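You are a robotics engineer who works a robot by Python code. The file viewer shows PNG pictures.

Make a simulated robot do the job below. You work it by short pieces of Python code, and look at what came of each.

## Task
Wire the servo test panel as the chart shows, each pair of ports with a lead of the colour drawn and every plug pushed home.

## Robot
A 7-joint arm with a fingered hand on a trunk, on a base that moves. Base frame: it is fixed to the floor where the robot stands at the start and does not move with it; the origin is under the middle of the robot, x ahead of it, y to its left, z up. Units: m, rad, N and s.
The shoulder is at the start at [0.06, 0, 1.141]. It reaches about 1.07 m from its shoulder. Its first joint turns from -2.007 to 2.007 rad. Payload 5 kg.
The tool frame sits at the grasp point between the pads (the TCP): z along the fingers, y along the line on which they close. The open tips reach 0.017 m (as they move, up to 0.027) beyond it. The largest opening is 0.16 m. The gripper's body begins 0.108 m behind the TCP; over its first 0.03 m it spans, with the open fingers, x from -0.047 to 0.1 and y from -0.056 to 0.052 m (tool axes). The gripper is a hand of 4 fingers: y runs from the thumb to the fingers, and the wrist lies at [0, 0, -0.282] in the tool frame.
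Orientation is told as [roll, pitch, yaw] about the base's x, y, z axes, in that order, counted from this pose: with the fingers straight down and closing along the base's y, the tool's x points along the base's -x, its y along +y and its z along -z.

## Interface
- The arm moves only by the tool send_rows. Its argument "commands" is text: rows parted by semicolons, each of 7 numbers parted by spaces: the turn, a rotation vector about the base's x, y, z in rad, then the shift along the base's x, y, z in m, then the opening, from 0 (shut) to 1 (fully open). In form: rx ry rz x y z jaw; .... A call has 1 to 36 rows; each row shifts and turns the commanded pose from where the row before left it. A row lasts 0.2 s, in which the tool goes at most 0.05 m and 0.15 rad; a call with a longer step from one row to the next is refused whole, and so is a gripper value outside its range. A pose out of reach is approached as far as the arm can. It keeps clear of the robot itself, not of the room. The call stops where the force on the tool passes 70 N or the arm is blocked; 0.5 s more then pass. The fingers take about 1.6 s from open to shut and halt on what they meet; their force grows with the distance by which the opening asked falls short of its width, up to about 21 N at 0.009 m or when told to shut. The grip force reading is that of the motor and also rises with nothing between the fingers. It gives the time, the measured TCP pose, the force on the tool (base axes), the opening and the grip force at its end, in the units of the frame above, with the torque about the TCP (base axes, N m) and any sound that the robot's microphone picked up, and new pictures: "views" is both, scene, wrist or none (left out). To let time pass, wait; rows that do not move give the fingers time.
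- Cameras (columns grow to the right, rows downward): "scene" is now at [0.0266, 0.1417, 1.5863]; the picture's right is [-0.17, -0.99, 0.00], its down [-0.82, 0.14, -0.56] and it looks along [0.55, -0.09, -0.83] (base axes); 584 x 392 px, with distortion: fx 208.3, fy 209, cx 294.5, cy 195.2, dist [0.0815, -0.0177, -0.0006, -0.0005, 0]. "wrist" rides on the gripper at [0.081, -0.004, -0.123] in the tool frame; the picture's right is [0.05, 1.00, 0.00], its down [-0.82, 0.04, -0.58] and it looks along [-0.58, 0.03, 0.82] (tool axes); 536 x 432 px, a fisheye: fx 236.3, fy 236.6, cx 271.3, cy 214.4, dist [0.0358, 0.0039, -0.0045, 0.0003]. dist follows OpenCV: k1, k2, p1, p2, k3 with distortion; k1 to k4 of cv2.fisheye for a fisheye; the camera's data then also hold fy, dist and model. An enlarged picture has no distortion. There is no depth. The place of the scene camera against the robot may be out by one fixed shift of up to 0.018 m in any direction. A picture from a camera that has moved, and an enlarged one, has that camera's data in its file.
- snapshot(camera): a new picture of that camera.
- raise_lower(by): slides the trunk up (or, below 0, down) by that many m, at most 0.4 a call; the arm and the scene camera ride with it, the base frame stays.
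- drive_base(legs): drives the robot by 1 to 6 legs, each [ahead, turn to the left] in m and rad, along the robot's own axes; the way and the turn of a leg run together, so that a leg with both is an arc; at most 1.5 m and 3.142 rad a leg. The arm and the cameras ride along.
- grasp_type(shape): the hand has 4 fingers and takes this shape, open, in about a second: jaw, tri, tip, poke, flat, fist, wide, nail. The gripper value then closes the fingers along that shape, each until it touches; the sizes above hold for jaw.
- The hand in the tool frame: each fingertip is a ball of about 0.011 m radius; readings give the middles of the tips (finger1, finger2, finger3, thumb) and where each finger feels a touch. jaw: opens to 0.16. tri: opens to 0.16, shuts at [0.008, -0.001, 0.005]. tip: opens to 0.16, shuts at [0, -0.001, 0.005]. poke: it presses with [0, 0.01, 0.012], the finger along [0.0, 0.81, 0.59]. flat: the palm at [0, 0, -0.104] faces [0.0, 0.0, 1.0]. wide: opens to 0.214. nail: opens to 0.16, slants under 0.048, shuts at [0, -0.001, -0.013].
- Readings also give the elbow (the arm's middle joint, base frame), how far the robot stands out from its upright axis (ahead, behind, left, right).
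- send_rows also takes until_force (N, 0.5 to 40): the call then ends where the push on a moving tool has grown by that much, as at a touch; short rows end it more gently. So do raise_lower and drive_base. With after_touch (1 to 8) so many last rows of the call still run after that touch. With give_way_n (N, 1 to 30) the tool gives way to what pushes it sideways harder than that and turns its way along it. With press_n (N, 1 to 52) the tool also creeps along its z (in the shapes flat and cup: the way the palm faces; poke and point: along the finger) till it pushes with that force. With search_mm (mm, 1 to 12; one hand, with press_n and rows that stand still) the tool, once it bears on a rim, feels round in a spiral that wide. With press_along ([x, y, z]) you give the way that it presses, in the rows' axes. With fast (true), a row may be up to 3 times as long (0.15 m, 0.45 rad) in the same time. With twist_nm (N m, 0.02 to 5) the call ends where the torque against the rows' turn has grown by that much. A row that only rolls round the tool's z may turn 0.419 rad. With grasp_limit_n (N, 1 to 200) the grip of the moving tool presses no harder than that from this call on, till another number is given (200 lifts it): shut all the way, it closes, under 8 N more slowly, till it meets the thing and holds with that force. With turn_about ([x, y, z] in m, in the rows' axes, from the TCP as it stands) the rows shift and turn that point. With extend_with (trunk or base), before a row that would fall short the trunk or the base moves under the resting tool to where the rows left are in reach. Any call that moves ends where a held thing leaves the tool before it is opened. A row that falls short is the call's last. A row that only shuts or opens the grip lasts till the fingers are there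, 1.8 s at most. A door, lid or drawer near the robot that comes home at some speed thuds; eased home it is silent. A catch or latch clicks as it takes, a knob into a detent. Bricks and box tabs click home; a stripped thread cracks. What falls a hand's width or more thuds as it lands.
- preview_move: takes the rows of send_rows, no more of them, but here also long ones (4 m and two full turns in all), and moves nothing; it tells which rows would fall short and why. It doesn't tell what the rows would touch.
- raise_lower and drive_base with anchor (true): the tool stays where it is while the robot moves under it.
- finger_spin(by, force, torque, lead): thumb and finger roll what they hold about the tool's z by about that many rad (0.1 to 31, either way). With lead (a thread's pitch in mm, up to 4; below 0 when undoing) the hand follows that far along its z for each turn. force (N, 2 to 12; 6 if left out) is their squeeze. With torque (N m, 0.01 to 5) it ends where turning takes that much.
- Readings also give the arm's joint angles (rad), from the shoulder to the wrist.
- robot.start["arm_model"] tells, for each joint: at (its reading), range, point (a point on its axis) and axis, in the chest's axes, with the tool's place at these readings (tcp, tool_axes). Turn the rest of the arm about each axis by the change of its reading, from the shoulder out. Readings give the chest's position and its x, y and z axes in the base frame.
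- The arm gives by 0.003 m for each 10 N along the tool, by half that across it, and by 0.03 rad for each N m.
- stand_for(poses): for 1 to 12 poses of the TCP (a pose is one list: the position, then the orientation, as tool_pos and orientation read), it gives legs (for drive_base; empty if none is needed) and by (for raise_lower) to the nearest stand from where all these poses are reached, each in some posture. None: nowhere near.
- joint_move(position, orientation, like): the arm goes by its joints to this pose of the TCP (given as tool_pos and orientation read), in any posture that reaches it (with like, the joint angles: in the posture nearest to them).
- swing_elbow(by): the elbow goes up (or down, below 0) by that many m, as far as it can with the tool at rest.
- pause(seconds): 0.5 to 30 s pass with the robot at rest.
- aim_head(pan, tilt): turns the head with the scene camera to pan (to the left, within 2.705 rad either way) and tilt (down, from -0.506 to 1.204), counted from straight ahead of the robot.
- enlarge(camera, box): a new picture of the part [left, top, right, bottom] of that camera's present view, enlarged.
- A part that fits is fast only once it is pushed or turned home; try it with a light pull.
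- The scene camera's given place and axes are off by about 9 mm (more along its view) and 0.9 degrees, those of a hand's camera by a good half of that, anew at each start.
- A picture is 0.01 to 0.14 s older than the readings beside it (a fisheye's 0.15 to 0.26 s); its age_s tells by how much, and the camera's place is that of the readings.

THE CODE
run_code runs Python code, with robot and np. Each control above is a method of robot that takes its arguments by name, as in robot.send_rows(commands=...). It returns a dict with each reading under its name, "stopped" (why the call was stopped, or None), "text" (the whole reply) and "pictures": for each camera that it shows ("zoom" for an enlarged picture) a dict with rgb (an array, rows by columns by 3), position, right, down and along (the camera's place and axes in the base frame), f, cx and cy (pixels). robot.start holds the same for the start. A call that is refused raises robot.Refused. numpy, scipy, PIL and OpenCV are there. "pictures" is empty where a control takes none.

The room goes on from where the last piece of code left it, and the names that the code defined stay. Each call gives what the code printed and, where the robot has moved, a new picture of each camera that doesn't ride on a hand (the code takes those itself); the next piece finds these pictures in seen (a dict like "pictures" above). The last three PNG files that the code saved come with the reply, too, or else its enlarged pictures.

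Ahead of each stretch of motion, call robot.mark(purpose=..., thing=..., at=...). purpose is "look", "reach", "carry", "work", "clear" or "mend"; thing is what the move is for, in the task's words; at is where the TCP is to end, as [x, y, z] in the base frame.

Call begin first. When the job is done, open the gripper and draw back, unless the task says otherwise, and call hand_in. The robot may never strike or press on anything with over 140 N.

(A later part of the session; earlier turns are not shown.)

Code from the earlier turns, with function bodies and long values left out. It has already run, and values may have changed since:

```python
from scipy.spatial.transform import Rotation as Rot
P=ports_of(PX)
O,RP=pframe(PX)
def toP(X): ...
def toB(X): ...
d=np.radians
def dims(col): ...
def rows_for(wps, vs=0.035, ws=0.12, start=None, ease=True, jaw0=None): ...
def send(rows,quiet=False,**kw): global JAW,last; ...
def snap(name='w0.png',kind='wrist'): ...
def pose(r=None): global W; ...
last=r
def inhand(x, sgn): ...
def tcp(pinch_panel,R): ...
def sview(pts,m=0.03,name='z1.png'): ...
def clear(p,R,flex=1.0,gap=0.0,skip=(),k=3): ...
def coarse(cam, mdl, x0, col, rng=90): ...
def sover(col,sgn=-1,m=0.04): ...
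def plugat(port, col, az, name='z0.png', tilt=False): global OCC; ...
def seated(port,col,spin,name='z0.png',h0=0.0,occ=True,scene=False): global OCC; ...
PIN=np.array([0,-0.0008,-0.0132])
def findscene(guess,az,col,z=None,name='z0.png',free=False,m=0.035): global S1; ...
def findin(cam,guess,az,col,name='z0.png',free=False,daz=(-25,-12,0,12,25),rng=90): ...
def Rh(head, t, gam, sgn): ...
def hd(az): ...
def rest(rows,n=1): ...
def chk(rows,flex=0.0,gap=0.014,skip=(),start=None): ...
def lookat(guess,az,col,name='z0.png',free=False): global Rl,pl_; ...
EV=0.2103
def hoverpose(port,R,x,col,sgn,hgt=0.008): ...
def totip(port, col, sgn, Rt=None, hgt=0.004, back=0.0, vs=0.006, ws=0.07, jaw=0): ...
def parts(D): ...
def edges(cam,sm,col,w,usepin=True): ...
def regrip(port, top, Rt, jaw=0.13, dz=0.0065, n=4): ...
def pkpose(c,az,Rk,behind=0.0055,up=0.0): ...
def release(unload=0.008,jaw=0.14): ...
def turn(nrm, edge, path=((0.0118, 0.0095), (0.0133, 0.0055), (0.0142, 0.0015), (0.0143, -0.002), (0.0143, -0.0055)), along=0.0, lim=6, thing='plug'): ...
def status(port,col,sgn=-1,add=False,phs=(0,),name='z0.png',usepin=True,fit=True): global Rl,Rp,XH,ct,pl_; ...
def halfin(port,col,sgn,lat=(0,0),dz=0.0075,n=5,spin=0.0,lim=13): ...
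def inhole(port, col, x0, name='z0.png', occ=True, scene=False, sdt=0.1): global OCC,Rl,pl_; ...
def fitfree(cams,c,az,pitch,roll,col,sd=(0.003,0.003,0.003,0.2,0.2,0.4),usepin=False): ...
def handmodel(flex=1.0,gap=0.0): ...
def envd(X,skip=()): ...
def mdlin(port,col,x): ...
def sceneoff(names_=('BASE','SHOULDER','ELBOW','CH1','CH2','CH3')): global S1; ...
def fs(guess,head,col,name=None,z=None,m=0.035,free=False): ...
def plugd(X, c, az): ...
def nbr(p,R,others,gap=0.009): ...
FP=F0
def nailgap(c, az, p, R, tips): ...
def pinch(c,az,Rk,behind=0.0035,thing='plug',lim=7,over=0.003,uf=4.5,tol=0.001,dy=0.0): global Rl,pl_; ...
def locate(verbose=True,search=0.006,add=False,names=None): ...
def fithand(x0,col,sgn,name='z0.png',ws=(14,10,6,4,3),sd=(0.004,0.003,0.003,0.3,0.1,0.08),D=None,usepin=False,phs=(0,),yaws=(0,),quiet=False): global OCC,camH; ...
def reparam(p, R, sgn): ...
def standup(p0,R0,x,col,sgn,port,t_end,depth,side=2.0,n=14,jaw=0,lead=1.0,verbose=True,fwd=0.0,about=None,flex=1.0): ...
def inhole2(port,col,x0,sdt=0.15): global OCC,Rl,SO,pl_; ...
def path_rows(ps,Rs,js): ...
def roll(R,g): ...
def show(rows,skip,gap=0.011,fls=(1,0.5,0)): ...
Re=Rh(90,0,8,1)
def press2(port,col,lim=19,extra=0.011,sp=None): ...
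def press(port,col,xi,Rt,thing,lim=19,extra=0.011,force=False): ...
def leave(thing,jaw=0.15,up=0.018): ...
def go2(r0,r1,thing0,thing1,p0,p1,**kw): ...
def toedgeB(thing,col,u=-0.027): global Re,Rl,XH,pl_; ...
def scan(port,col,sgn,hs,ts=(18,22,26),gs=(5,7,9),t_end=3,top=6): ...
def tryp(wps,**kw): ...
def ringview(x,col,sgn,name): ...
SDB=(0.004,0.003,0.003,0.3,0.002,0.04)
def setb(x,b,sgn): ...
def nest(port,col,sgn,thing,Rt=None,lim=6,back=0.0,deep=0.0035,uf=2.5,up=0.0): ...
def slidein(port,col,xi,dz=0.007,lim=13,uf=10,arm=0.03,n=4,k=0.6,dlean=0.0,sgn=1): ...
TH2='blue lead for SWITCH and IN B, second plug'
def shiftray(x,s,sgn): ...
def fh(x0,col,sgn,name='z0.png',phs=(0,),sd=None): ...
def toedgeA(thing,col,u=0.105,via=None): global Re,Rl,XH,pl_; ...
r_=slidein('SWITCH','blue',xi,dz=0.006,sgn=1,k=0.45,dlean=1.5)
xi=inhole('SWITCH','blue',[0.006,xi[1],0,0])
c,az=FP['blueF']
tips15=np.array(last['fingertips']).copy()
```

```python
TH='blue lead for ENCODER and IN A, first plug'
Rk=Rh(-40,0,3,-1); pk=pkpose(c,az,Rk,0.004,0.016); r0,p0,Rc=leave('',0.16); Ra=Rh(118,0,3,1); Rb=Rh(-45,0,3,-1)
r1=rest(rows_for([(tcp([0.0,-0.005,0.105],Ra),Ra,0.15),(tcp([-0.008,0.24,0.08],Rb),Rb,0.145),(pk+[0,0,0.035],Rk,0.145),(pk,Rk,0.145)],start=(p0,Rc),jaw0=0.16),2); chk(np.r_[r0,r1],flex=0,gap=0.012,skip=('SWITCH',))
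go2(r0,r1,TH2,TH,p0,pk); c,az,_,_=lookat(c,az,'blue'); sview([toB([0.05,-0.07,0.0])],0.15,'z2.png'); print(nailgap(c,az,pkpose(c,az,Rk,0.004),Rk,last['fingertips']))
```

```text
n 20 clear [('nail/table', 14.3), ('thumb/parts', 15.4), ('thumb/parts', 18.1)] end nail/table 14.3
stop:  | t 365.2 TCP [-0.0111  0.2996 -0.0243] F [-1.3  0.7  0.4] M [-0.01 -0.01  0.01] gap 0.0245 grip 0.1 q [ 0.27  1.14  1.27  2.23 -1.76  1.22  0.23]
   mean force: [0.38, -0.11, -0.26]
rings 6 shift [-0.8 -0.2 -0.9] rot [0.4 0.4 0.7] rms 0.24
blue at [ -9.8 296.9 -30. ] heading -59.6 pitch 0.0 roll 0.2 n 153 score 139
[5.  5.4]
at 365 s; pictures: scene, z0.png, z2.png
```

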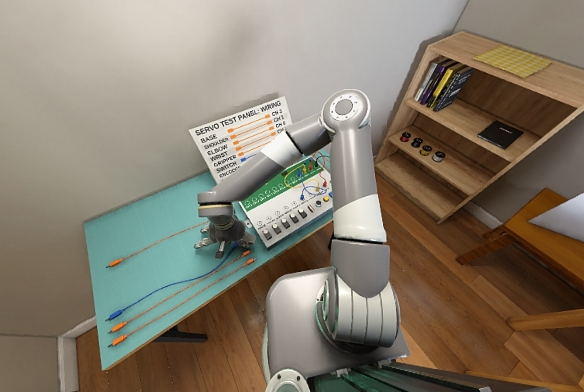

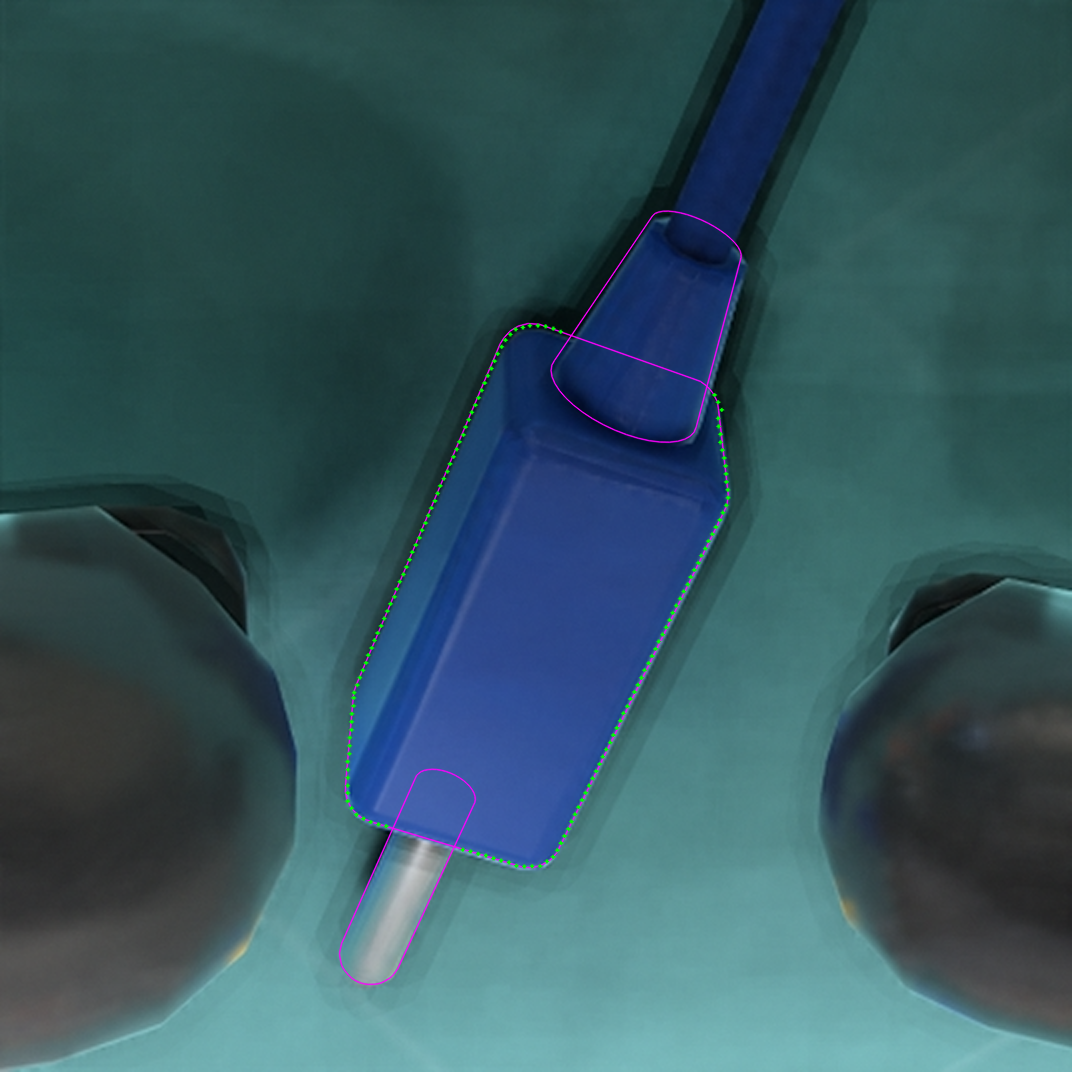

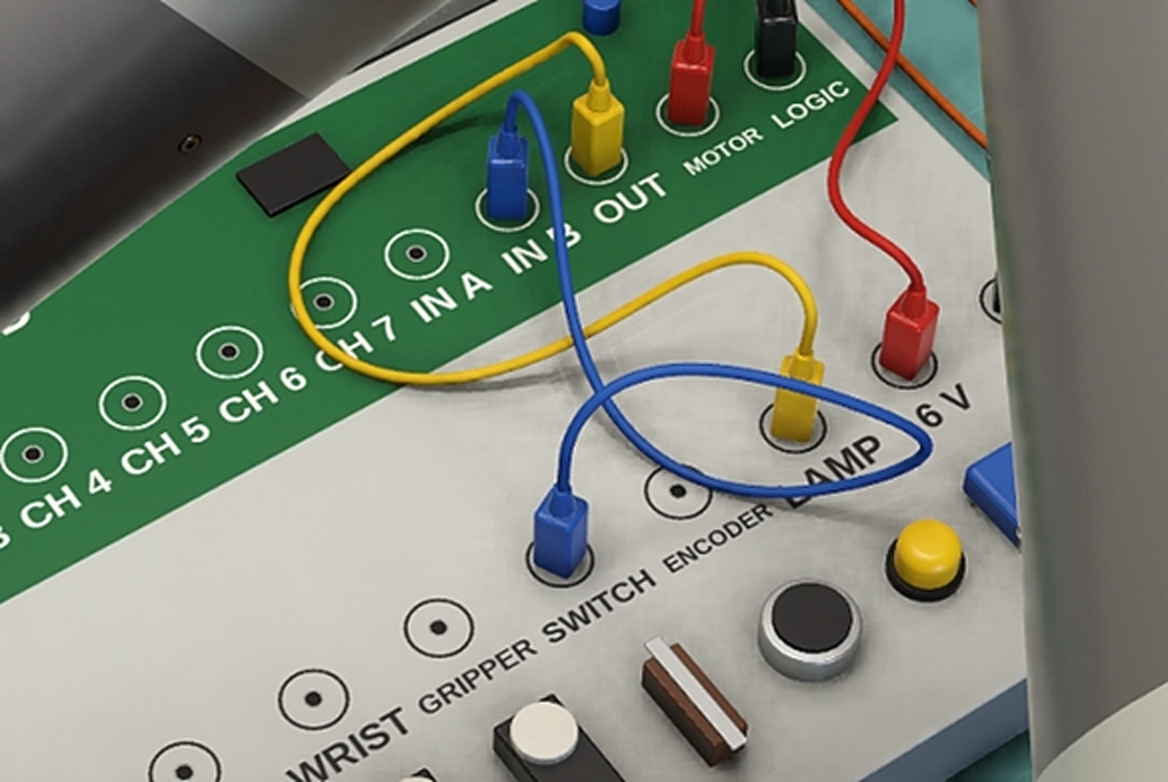

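```python
ok=pinch(c,az,Rk,0.0042,TH)
if ok:
    XH=fithand([0.004,0,0.0055,0,0,0],'blue',-1,usepin=False,yaws=(0,-6,6)); pl_,Rl=locate(); print(toP(pl_+Rl@PIN), last['fingertips'])
```

```text
stop: stopped in row 7: the force on the tool changed by as much as was aske | t 367.4 TCP [-0.0104  0.3005 -0.0372] F [ 0.3 -0.1  2.6] M [-0.04  0.04 -0.01] gap 0.0244 grip 0.1 q [ 0.26  1.17  1.24  2.23 -1.8   1.22  0.25]
   touch: [-, -, -, [0.0001, -0.0253, -0.0024]]
above the aim by -0.4 mm
stop:  | t 369.4 TCP [-0.0088  0.3035 -0.0375] F [2.  1.9 5.6] M [ 0.48 -0.41  0.05] gap 0.0092 grip 7.5 q [ 0.26  1.18  1.24  2.23 -1.81  1.2   0.26]
   touch: [[0.0299, 0.1079, 0.0063], [0.0011, 0.0061, -0.013], [-0.0301, 0.1072, 0.007], [-0.0021, -0.0086, -0.0117]]
in hand: behind 3.4 side -0.2 off 2.6 mm; pivot 4.4 yaw -8.7 roll 3.7 deg; n=90 score=76
rings 4 shift [-1.6 -1.8 -0.5] rot [-4.3  0.3 -1.1] rms 0.56
[-0.01172538  0.30108061 -0.0249413 ] [[0.0301, 0.1074, -0.0017], [-0.0001, 0.0142, -0.0119], [-0.0305, 0.1079, -0.0022], [-0.0004, -0.0179, -0.0151]]
at 369 s; pictures: scene, z0.png
```

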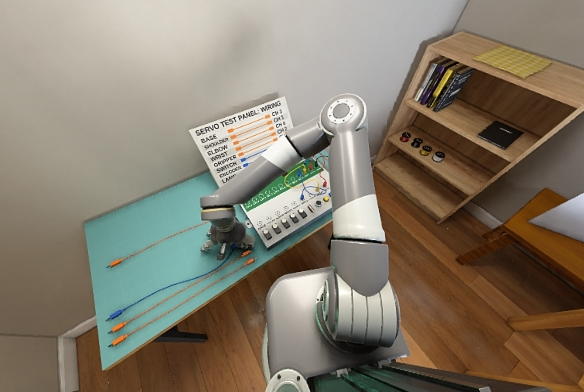

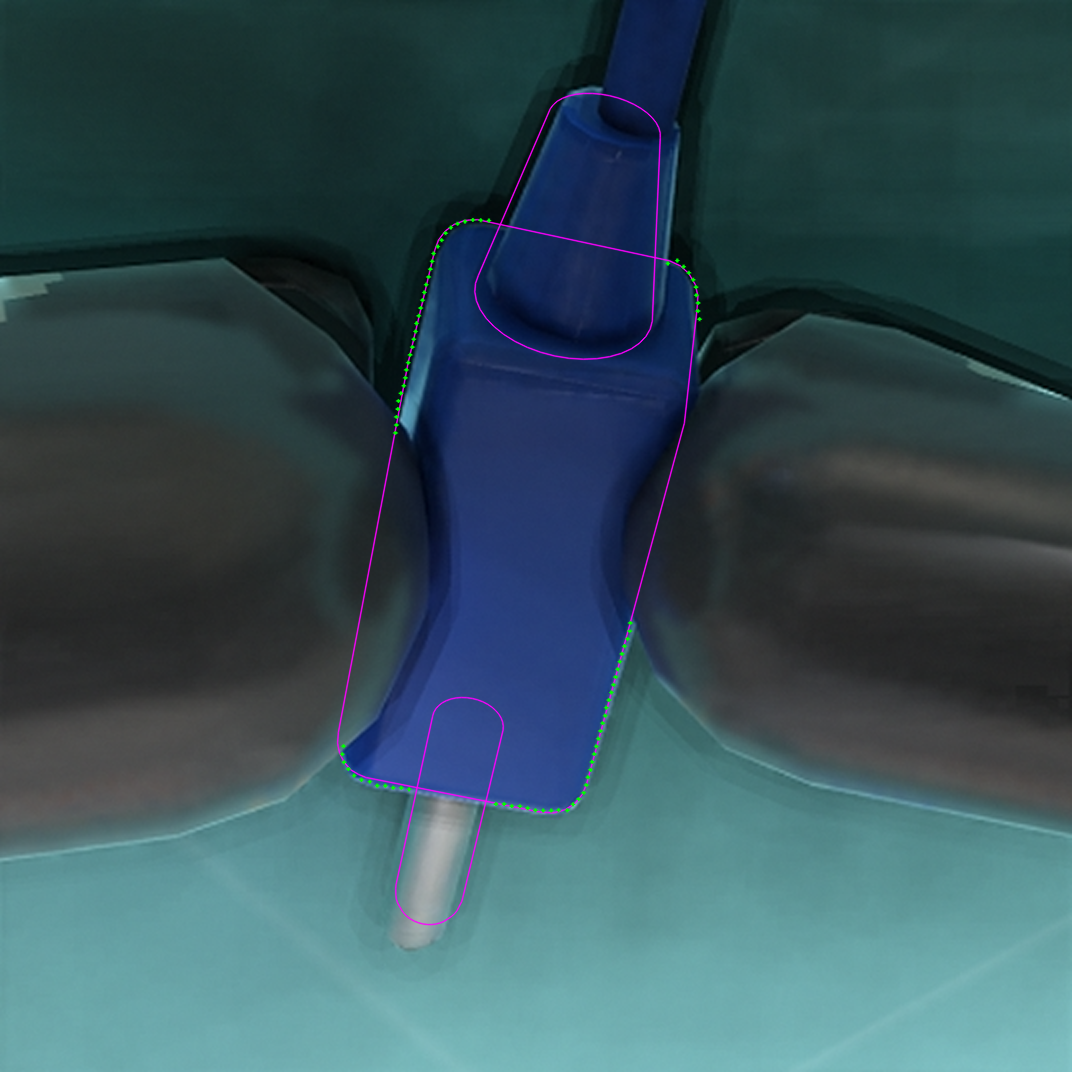

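```python
XH=np.array([0.0042,0,0.005,0,d(-10),0])
def toedgeB(thing,col,u=-0.027,dv=0.003):
    global XH,pl_,Rl,Re
    pc,Rc=pose(); pp=toP(pc+Rc@PIN); h0=np.degrees(np.arctan2(*(RP.T@-Rc[:,0])[[1,0]])); Re=Rh(90,0,7,-1); pe=tcp([u+0.003,EV+0.0095+dv,0.0185],Re)
    R0=Rh(h0,0,5,-1); Ra=Rh(h0+15,0,6,-1); Rb=Rh(h0*0.45+90*0.55,0,7,-1); Rc_=Rh(72,0,7,-1)
    rows=rest(rows_for([(tcp(pp+[0,0,0.028],R0),R0,0),(tcp([pp[0]*0.8+0.003,pp[1]-0.02,0.05],Ra),Ra,0),(tcp([0.01,0.175,0.075],Rb),Rb,0),(tcp([u+0.007,0.197,0.058],Rc_),Rc_,0),(pe+[0,0,0.014],Re,0),(pe,Re,0)],vs=0.027,ws=0.135),2); chk(rows,flex=1,gap=0)
    robot.mark(purpose='carry',thing=thing,at=list(pe))
    send(rows,grasp_limit_n=7); x=fithand(XH,col,-1,usepin=False,yaws=(0,5)); XH=XH if x is None else x; pl_,Rl=locate(); print(toP(pl_+Rl@PIN)); q=snap('z1.png')
toedgeB(TH,'blue')
```

```text
n 23 clear [('outer+1/table', 0.1), ('nail/panel', 6.9), ('nail/panel', 15.4)] end nail/panel 6.9
stop:  | t 374.1 TCP [-0.0278  0.219   0.0034] F [-0.1 -0.2  0.1] M [-0.02  0.03 -0.05] gap 0.0088 grip 7.1 q [ 0.47  1.11  1.32  2.23 -1.61  1.36 -2.34]
   mean force: [-0.16, 0.18, 0.03] | touch: [-, [0.0013, 0.005, -0.013], -, [-0.0031, -0.0064, -0.0128]]
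in hand: behind 5.8 side 0.2 off 7.1 mm; pivot 0.7 yaw -9.1 roll -1.7 deg; n=84 score=73
rings 3 shift [-0.2 -2.4 -1.4] rot [-2.2  0.4 -0.7] rms 0.57
[-0.02579721  0.21663157  0.0161573 ]
at 374 s; pictures: scene, z0.png, z1.png
```

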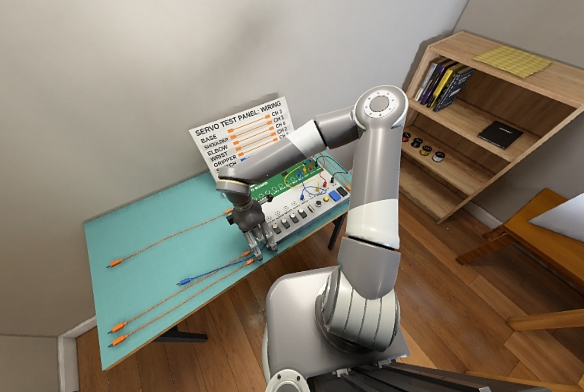

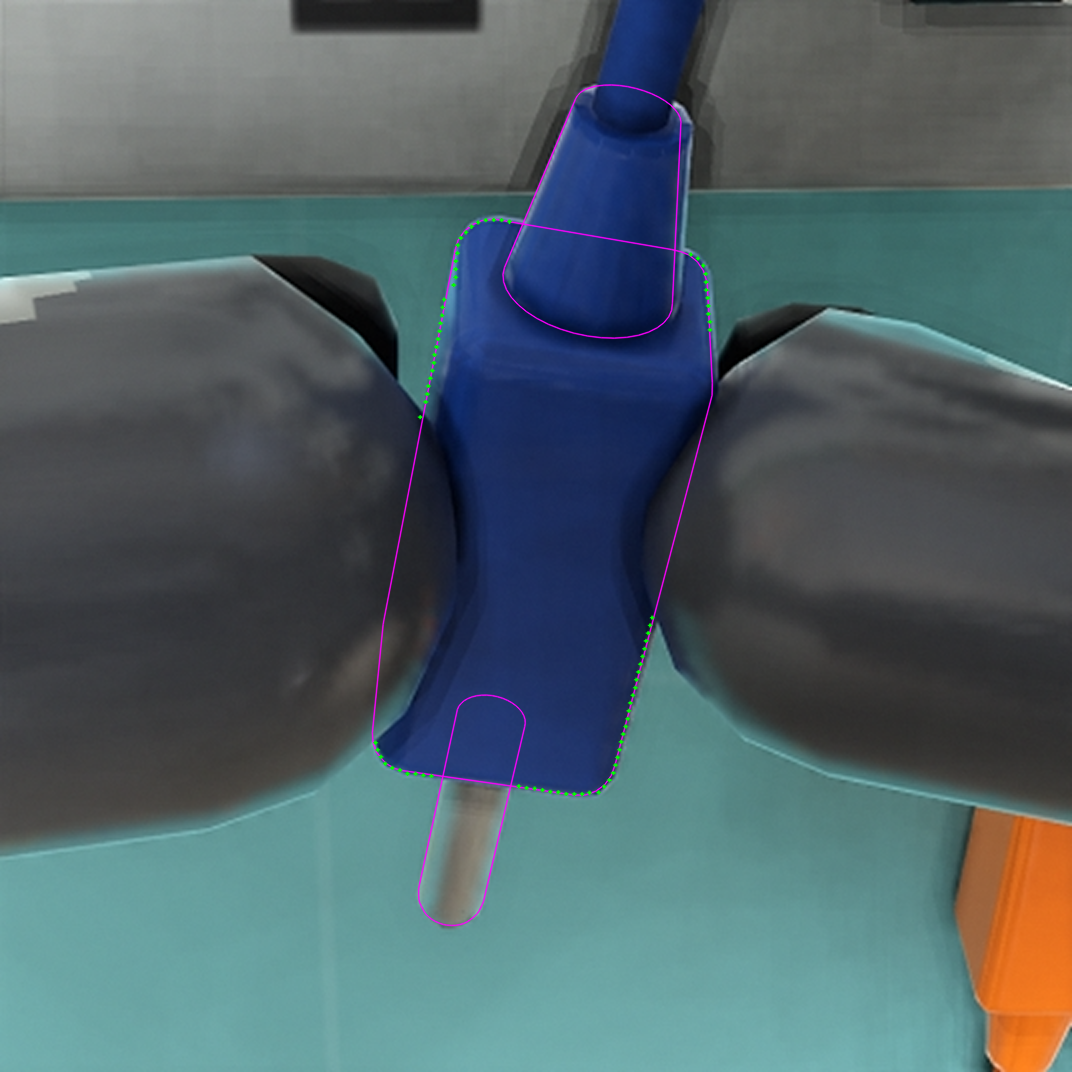

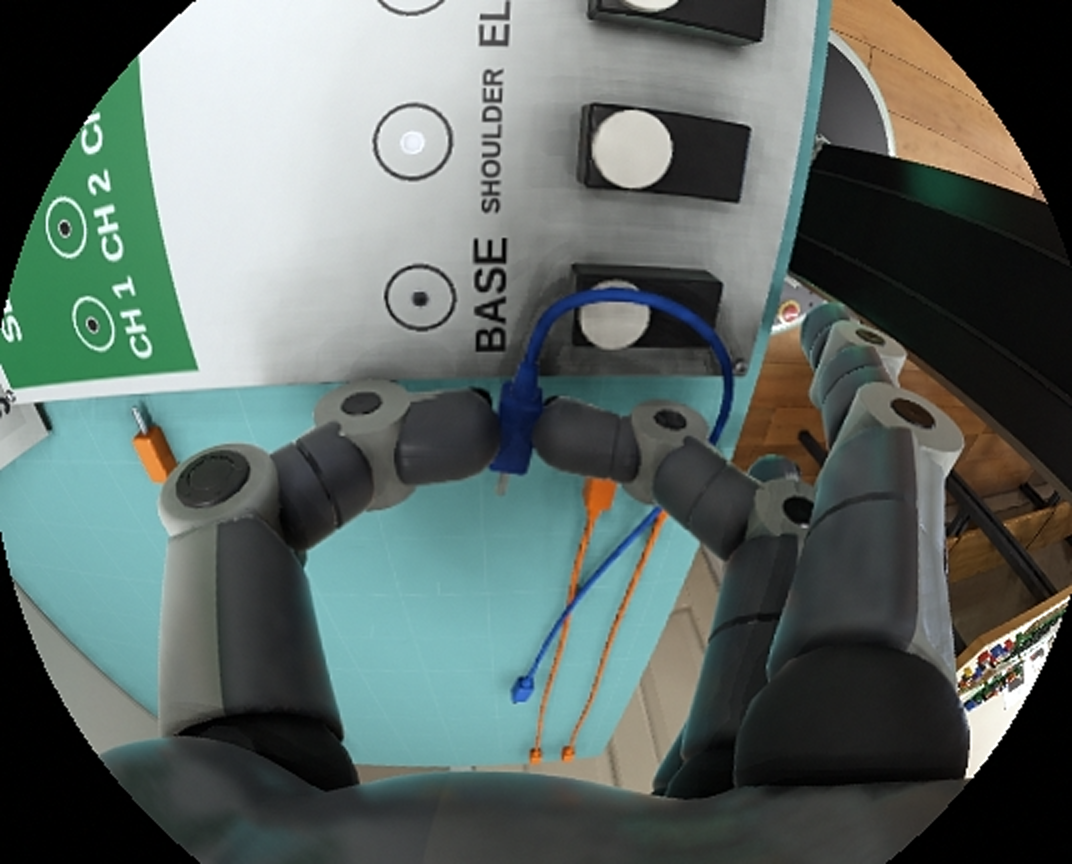

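```python
def turn2(edge,us,path,lim=6,thing='plug'):
    pp=toP(pl_+Rl@PIN); pts=[pp]+[np.array([u,edge+o,w]) for u,(o,w) in zip(us,path)]
    rows=np.c_[np.zeros((len(pts)-1,3)),np.diff(pts,axis=0)@RP.T,np.zeros(len(pts)-1)]; rows=rest(rows,2); chk(rows,flex=1,gap=0,start=(pl_,Rl))
    robot.mark(purpose='work',thing=thing,at=list(pose()[0]+rows[:,3:6].sum(0)))
    return send(rows,grasp_limit_n=lim,until_force=7)
PATHB=((0.0105,0.0125),(0.012,0.009),(0.0133,0.0055),(0.0142,0.0015),(0.0145,-0.0015),(0.0147,-0.0035))
turn2(EV-0.0008,(-0.0255,-0.0255,-0.0265,-0.0275,-0.0285,-0.029),PATHB,thing=TH)
x=fithand([0.005,0,0.0055,d(42),d(-6),d(0)],'blue',-1,phs=(0,-8,8),sd=SDB,name='z1.png'); pl_,Rl=locate(); print(toP(pl_+Rl@PIN)); XH=x; ringview(XH,'blue',-1,'z0.png')
```

```text
n 8 clear [('thumb/panel', -0.8), ('thumb/panel', -0.6), ('thumb/panel', -0.5)] end thumb/panel -0.3
stop:  | t 375.9 TCP [-0.0311  0.2276 -0.0165] F [-0.1  0.1  0.3] M [-0.02  0.01  0.  ] gap 0.0071 grip 6.3 q [ 0.43  1.14  1.28  2.23 -1.64  1.33 -2.29]
   mean force: [0.1, 0.69, 0.17] | touch: [-, [0.0011, 0.0049, -0.0099], -, [-0.0009, -0.0078, -0.0108]]
in hand: behind 12.8 side 0.3 off 6.0 mm; pivot 51.0 yaw -6.0 roll -1.1 deg; n=68 score=51
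rings 2 shift [ 0.5 -1.9 -0.4] rot [-0.9 -0.5 -1.2] rms 0.47
[-0.02921875  0.22565269 -0.00383982]
at 376 s; pictures: scene, z1.png, z0.png
```

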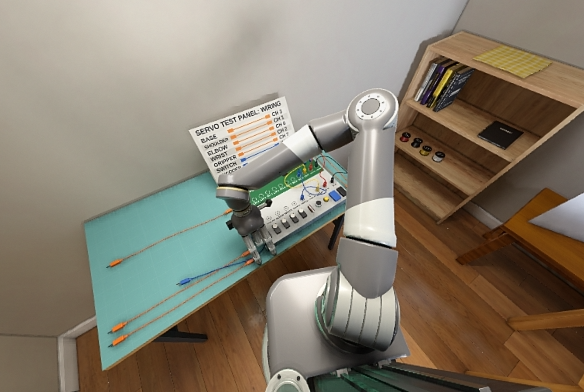

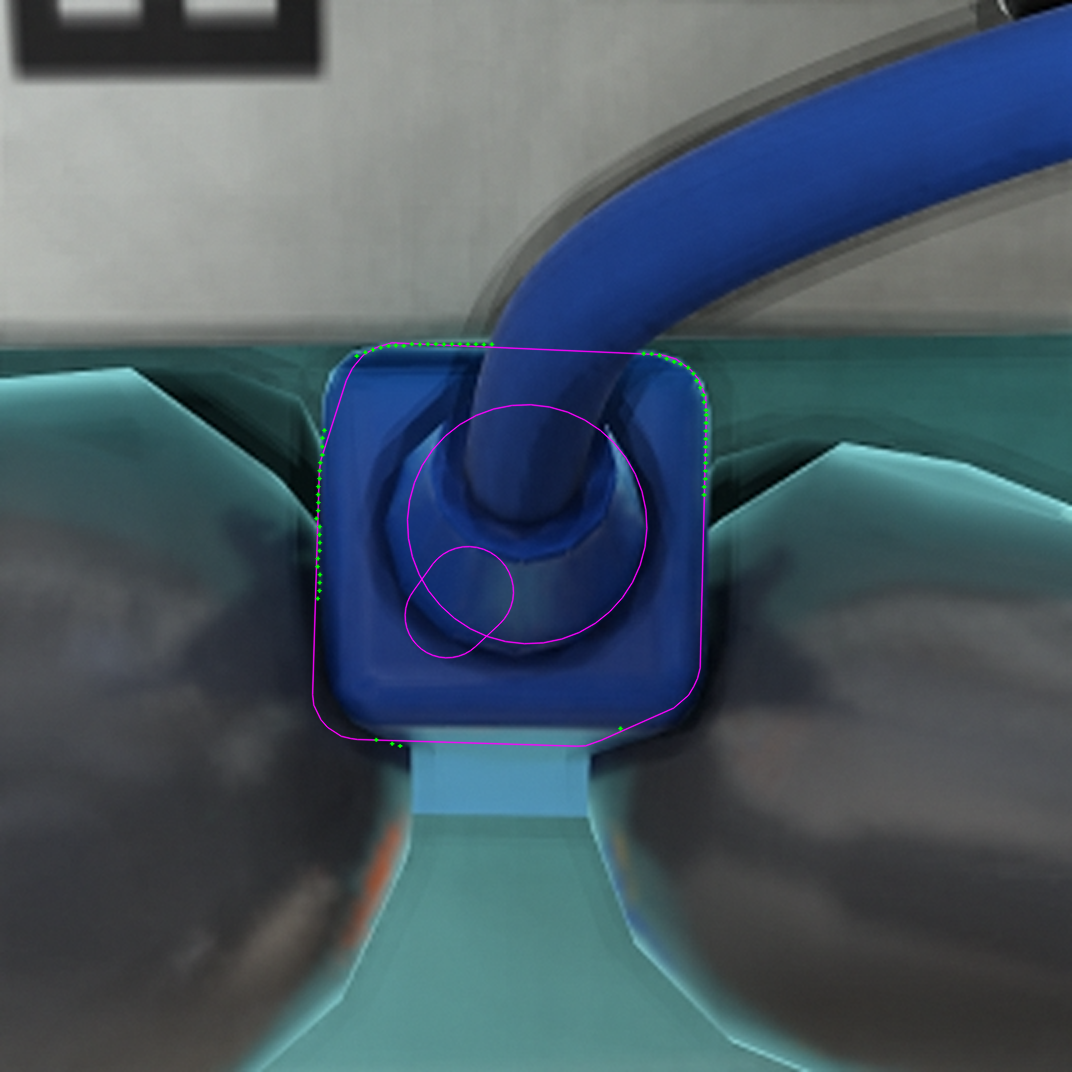

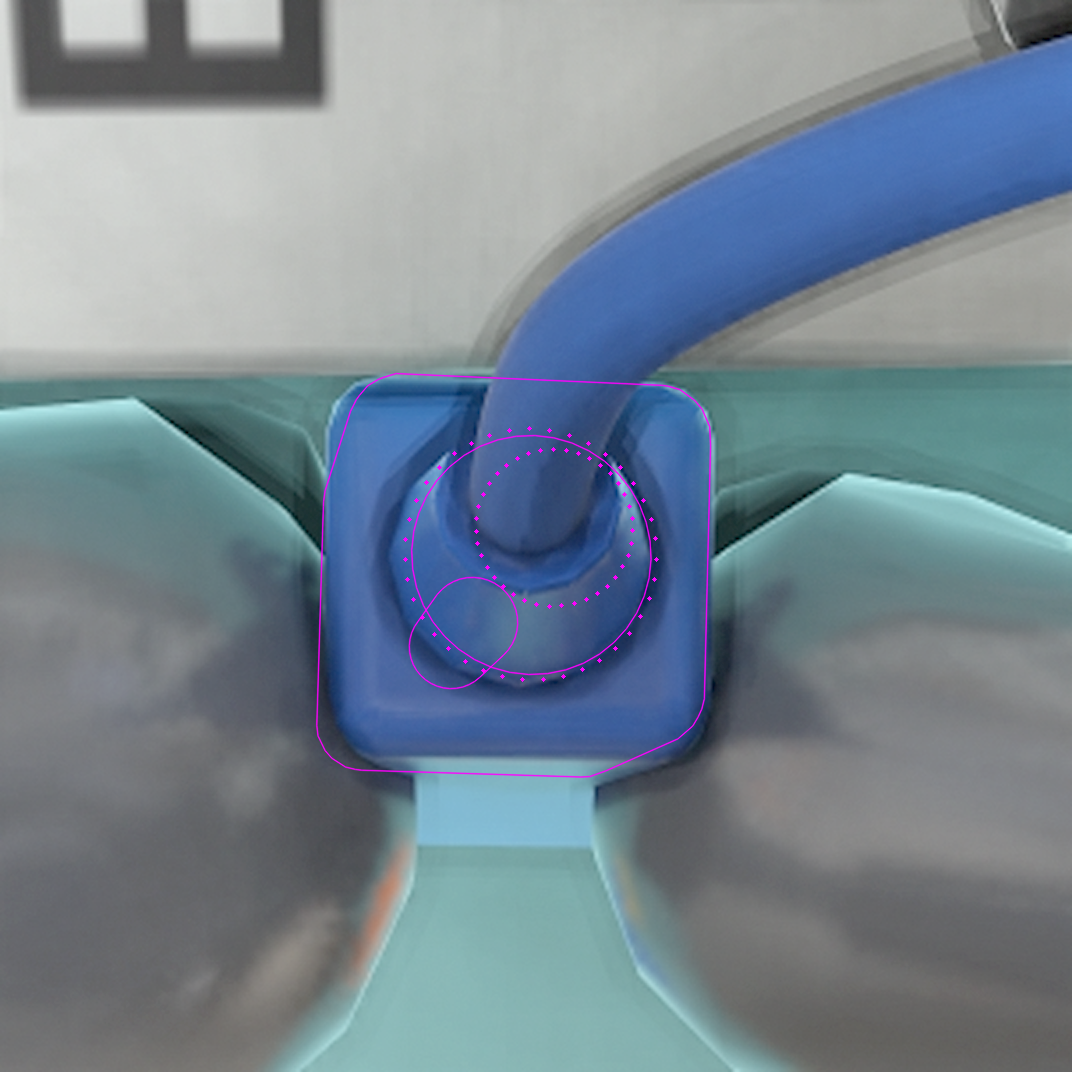

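```python
x=fithand([0.005,0,0.0045,d(45.5),d(-2),d(-1.5)],'blue',-1,sd=SDB,name='z1.png',ws=(8,5,3,3)); XH=setb(x,0.0045,-1); ringview(XH,'blue',-1,'z0.png')
def scan2(port,col,sgn,hs,t_,g,t_end=2):
    for h_ in hs:
        R=Rh(h_,t_,g,sgn); pe=hoverpose(port,R,XH,col,sgn,0.0); f=lambda a:[(n,float(v)) for n,v in a]
        r_,x1=standup(pe,R,XH,col,sgn,port,t_end,0.0015,side=0.5,n=4,verbose=False); p,R2=standup.end; p=p-[0,0,0.0055]
        R3=Rh(h_,0,3,sgn); p3=P[port]+[0,0,0.032]-R3@PIN
        print(h_,'nest',f(clear(pe,R,skip=(port,),k=2)),'in',f(clear(p,R2,skip=(port,),k=2)),'open',f(clear(p,R2,0,0.011,skip=(port,),k=1)),f(clear(p,R2,0.5,0.011,skip=(port,),k=1)),'press',f(clear(p3,R3,skip=(port,),k=1)))
scan2('INA','blue',-1,(48,54,60,66,72),21,8)
```

```text
in hand: behind 5.5 side -0.2 off 4.5 mm; pivot 45.9 yaw -2.0 roll -1.7 deg; n=95 score=86
set [ 4.5 -0.2  4.3]
48 nest [('nail/INB', -1.3), ('thumb/INB', -1.2)] in [('outer-1/panel', -1.2), ('outer+1/panel', 0.9)] open [('nail/panel', 9.3)] [('outer-1/panel', 9.0)] press [('thumb/INB', 7.4)]
54 nest [('nail/INB', 0.4), ('thumb/INB', 0.8)] in [('outer-1/panel', -1.2), ('outer+1/panel', 0.9)] open [('outer+1/SWITCH', 7.3)] [('outer+1/SWITCH', 0.1)] press [('outer+1/SWITCH', -0.6)]
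60 nest [('nail/INB', 2.7), ('thumb/INB', 2.9)] in [('outer+1/SWITCH', -5.7), ('outer-1/panel', -1.2)] open [('outer+1/SWITCH', -2.9)] [('outer+1/SWITCH', -11.3)] press [('outer+1/SWITCH', -3.0)]
66 nest [('outer-1/panel', 4.8), ('thumb/INB', 5.1)] in [('outer+1/SWITCH', -2.8), ('outer-1/panel', -1.2)] open [('outer+1/SWITCH', -6.4)] [('outer+1/SWITCH', -11.6)] press [('outer+1/SWITCH', -2.4)]
72 nest [('outer-1/panel', 4.8), ('outer-1/SWITCH', 7.1)] in [('outer-1/panel', -1.2), ('outer+1/panel', 0.9)] open [('outer+1/SWITCH', 1.7)] [('outer+1/SWITCH', -0.2)] press [('outer+1/SWITCH', 8.0)]
at 376 s; pictures: z1.png, z0.png
```

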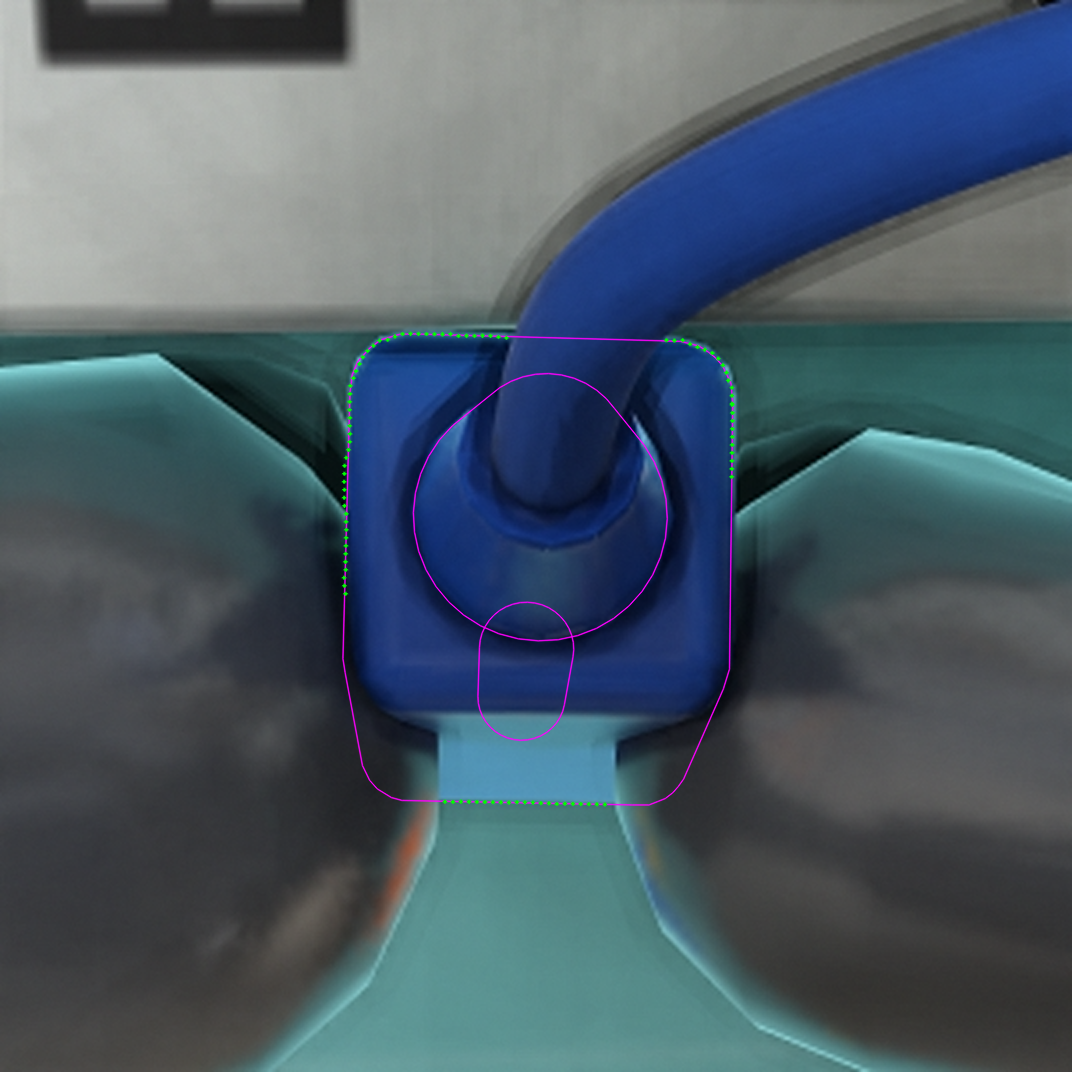

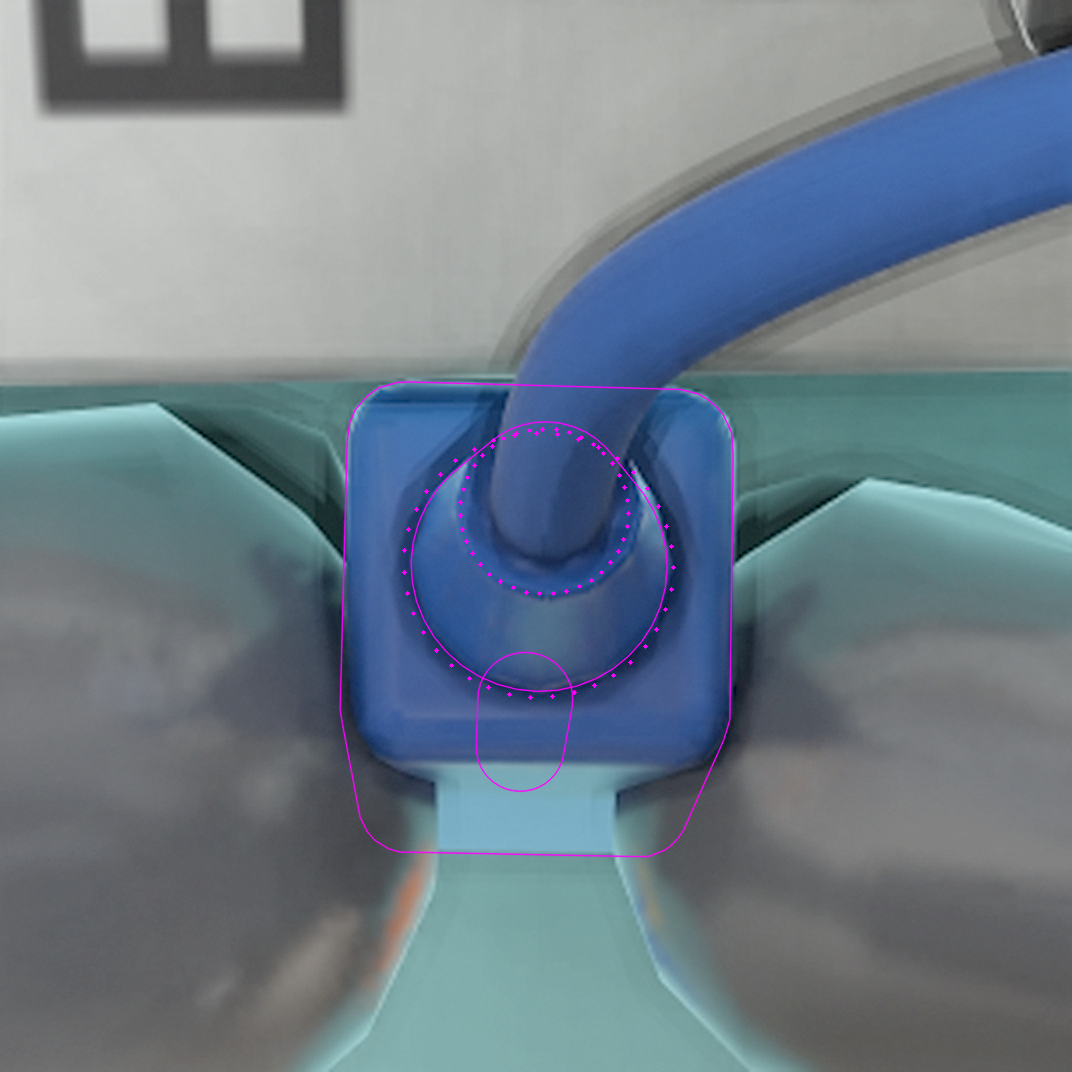

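```python
def standup(p0,R0,x,col,sgn,port,t_end,depth,side=2.0,n=12,jaw=0,lead=1.0,verbose=True,fwd=0.0,about=None,flex=1.0,spin=0.0,gam=None):
    from scipy.optimize import brentq
    if gam is not None:
        _,_=standup(p0,R0,x,col,sgn,port,t_end,depth,0.0,2,verbose=False,about=about); side=gam-np.degrees(np.arcsin(standup.end[1][2,1]))
    C=PIN if about is None else np.array(about)
    pin,Rin=inhand(x,sgn); D=dims(col); cl=np.array([D[0]+D[4]-D[5],0,0]); piv=(C-pin)@Rin
    Rw0=R0@Rin; c0=p0+R0@(pin+Rin@cl); ax=Rw0[:,0]; down=np.array([0,0,-1.])
    yv=R0[:,1]*[1,1,0]; yv/=np.linalg.norm(yv); hv=np.cross(yv,[0,0,1.])*(-sgn)
    tgt=down*np.cos(d(side))+yv*np.sin(d(side))+hv*np.sin(d(fwd)); tgt/=np.linalg.norm(tgt)
    k=np.cross(ax,tgt); rv=k/np.linalg.norm(k)*np.arccos(ax@tgt)
    def hand(s,dl):
        Rw=Rot.from_rotvec(rv*s).as_matrix()@Rw0; Ri=Rin@Rot.from_euler('y',dl).as_matrix(); return Rw,Rw@Ri.T
    lean=lambda R:np.degrees(np.arcsin(-R[:,2]@hv))
    dl1=brentq(lambda dl:lean(hand(1,dl)[1])-t_end,-0.6,2.0); ps=[];Rs=[]; worst=[]
    for s in np.linspace(0,1,n+1):
        sp=min(1,s*lead); Rw,R=hand(sp,dl1*s); f=sp; zc=(c0-P[port])[2]+(-depth-(c0-P[port])[2])*(0.45*f+0.35*f*f+0.2*s)
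        lat=(c0-P[port])*[1,1,0]*max(0,1-2.5*s)+hv*0.0005*min(1,2.5*s)*(1-f)
        c=P[port]+lat+[0,0,zc]; pinch=c+Rw@(piv-cl); Q=Rot.from_euler('z',d(spin)*s).as_matrix()
        ps.append(P[port]+Q@(pinch-R@C-P[port])); Rs.append(Q@R); worst.append(clear(ps[-1],Rs[-1],flex=flex,skip=(port,),k=1)[0])
    Ri=Rin@Rot.from_euler('y',dl1).as_matrix(); x1=reparam(C-Ri@piv,Ri,sgn); standup.end=(ps[-1],Rs[-1]); standup.worst=min(w[1] for w in worst)
    if verbose:
        pl=ps[-1]-[0,0,0.0055]; f=lambda a:[(n_,float(v)) for n_,v in a]
        print('pivot by %.0f side %.1f'%(np.degrees(dl1),side),f(worst[::3]),'roll %.1f'%np.degrees(np.arcsin(Rs[-1][2,1])),'| 5.5 lower:',f(clear(pl,Rs[-1],skip=(port,),k=3)),'open',f(clear(pl,Rs[-1],0.5,0.011,skip=(port,),k=1)),f(clear(pl,Rs[-1],0,0.011,skip=(port,),k=1)))
    Q=Rot.from_matrix(np.array(Rs)); return np.c_[(Q[1:]*Q[:-1].inv()).as_rotvec(),np.diff(ps,axis=0),np.full(n,jaw)],x1
XH[4]=d(-2.5)
for h_,t_,g,sp in ((57,24,9.5,-10),(60,23,9,-13),(54,26,10,-7)):
    R1_=Rh(h_,t_,g,-1); pe=hoverpose('INA',R1_,XH,'blue',-1,0.0); r_,x1=standup(pe,R1_,XH,'blue',-1,'INA',1.5,0.0016,gam=5.5,spin=sp)
```

```text
pivot by 43 side 2.5 [('outer+1/SWITCH', 0.7), ('outer+1/SWITCH', 0.0), ('outer+1/SWITCH', 1.4), ('outer+1/SWITCH', 5.5), ('outer-1/panel', 8.5)] roll 5.5 | 5.5 lower: [('outer-1/panel', 3.0), ('outer+1/panel', 4.5), ('nail/panel', 8.9)] open [('nail/panel', 8.3)] [('nail/panel', 8.3)]
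pivot by 43 side 2.5 [('nail/INB', 3.5), ('outer+1/SWITCH', 2.1), ('outer+1/SWITCH', -0.9), ('outer+1/SWITCH', 4.4), ('outer-1/panel', 8.5)] roll 5.5 | 5.5 lower: [('outer-1/panel', 3.0), ('outer+1/panel', 4.5), ('nail/panel', 8.9)] open [('nail/panel', 8.3)] [('nail/panel', 8.3)]
pivot by 43 side 2.5 [('nail/INB', 2.3), ('outer+1/SWITCH', 0.5), ('outer+1/SWITCH', 2.9), ('outer+1/SWITCH', 6.6), ('outer-1/panel', 8.5)] roll 5.5 | 5.5 lower: [('outer-1/panel', 3.0), ('outer+1/panel', 4.5), ('nail/panel', 8.9)] open [('nail/panel', 8.3)] [('nail/panel', 8.3)]
at 376 s; pictures: none, as the robot has not moved
```

```python
R1_=Rh(52.5,26,10,-1); pe=hoverpose('INA',R1_,XH,'blue',-1,0.016); ppe=toP(pe+R1_@PIN); pc,Rc=pose(); pp=toP(pc+Rc@PIN)
r_,x1=standup(pe-[0,0,0.016],R1_,XH,'blue',-1,'INA',1.5,0.0016,gam=5.5,spin=-6)
Ra=Rh(78,4,7,-1); Rb=Rh(52,12,8,-1); Rc_=Rh(35,18,8,-1); Rd=Rh(42,24,9,-1)
rows=tryp([(tcp(pp+[0,0.0025,0.008],Re),Re,0),(tcp(pp+[0.003,0.001,0.05],Re),Re,0),(tcp([0.025,0.15,0.15],Ra),Ra,0),(tcp([0.08,-0.04,0.21],Rb),Rb,0),(tcp([0.115,-0.115,0.18],Rc_),Rc_,0),(tcp(ppe+[0.02,-0.003,0.065],Rd),Rd,0),(pe+[0,0,0.02],R1_,0),(pe,R1_,0)],vs=0.03); chk(rows,flex=1,gap=0,skip=('INA',))
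```

```text
pivot by 43 side 2.5 [('nail/INB', 1.8), ('outer+1/SWITCH', 0.9), ('outer+1/SWITCH', 4.1), ('outer+1/SWITCH', 7.7), ('outer-1/panel', 8.5)] roll 5.5 | 5.5 lower: [('outer-1/panel', 3.0), ('outer+1/panel', 4.5), ('nail/panel', 8.9)] open [('nail/panel', 8.3)] [('nail/panel', 8.3)]
26 every row is in reach

n 26 clear [('thumb/panel', 6.1), ('nail/INB', 6.3), ('nail/INB', 12.0)] end nail/INB 6.3
at 376 s; pictures: scene
```

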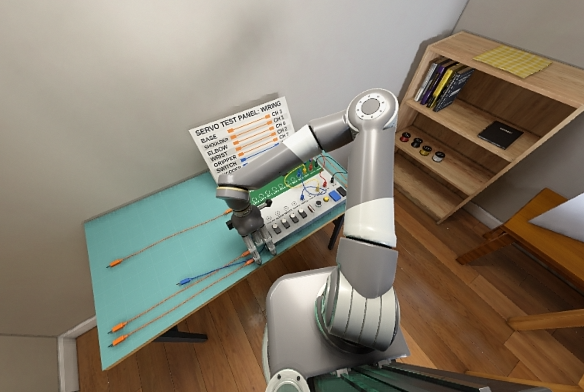

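```python
robot.mark(purpose='carry',thing=TH+', to IN A',at=list(pe))
send(rows,grasp_limit_n=7); x=fithand(XH,'blue',-1,sd=SDB,phs=(0,-4),ws=(8,5,3,3),name=None); XH=setb(x,0.0043,-1); status('INA','blue',-1,fit=False); ringview(XH,'blue',-1,'z0.png'); q=snap('z1.png'); sview([toB([0.05,0.02,0.0])],0.22,'z2.png')
```

```text
stop:  | t 381.2 TCP [ 0.1081 -0.0569  0.0335] F [-0.1 -0.3  0.7] M [ 0.   -0.02 -0.01] gap 0.006 grip 7.1 q [ 0.36  1.11  0.96  1.44 -1.69  1.92 -2.78]
   mean force: [0.21, 0.0, 0.24] | touch: [-, [-0.0002, 0.0051, -0.0081], -, [0.0003, -0.0068, -0.0098]]
in hand: behind 5.1 side -0.1 off 4.9 mm; pivot 44.6 yaw -2.5 roll -2.1 deg; n=101 score=85
set [ 4.3 -0.1  4.7]
rings 11 shift [-1.1 -3.6  0.3] rot [-1.1  1.4 -1.3] rms 0.54
tip centre - hole (mm) [-0.37 -2.31 16.63] axis [ 0.107  0.338 -0.935] off vertical 20.8 [('nail/INB', 4.1), ('thumb/INB', 7.1), ('outer+1/SWITCH', 17.9)]
at 381 s; pictures: scene, z0.png, z1.png, z2.png
```

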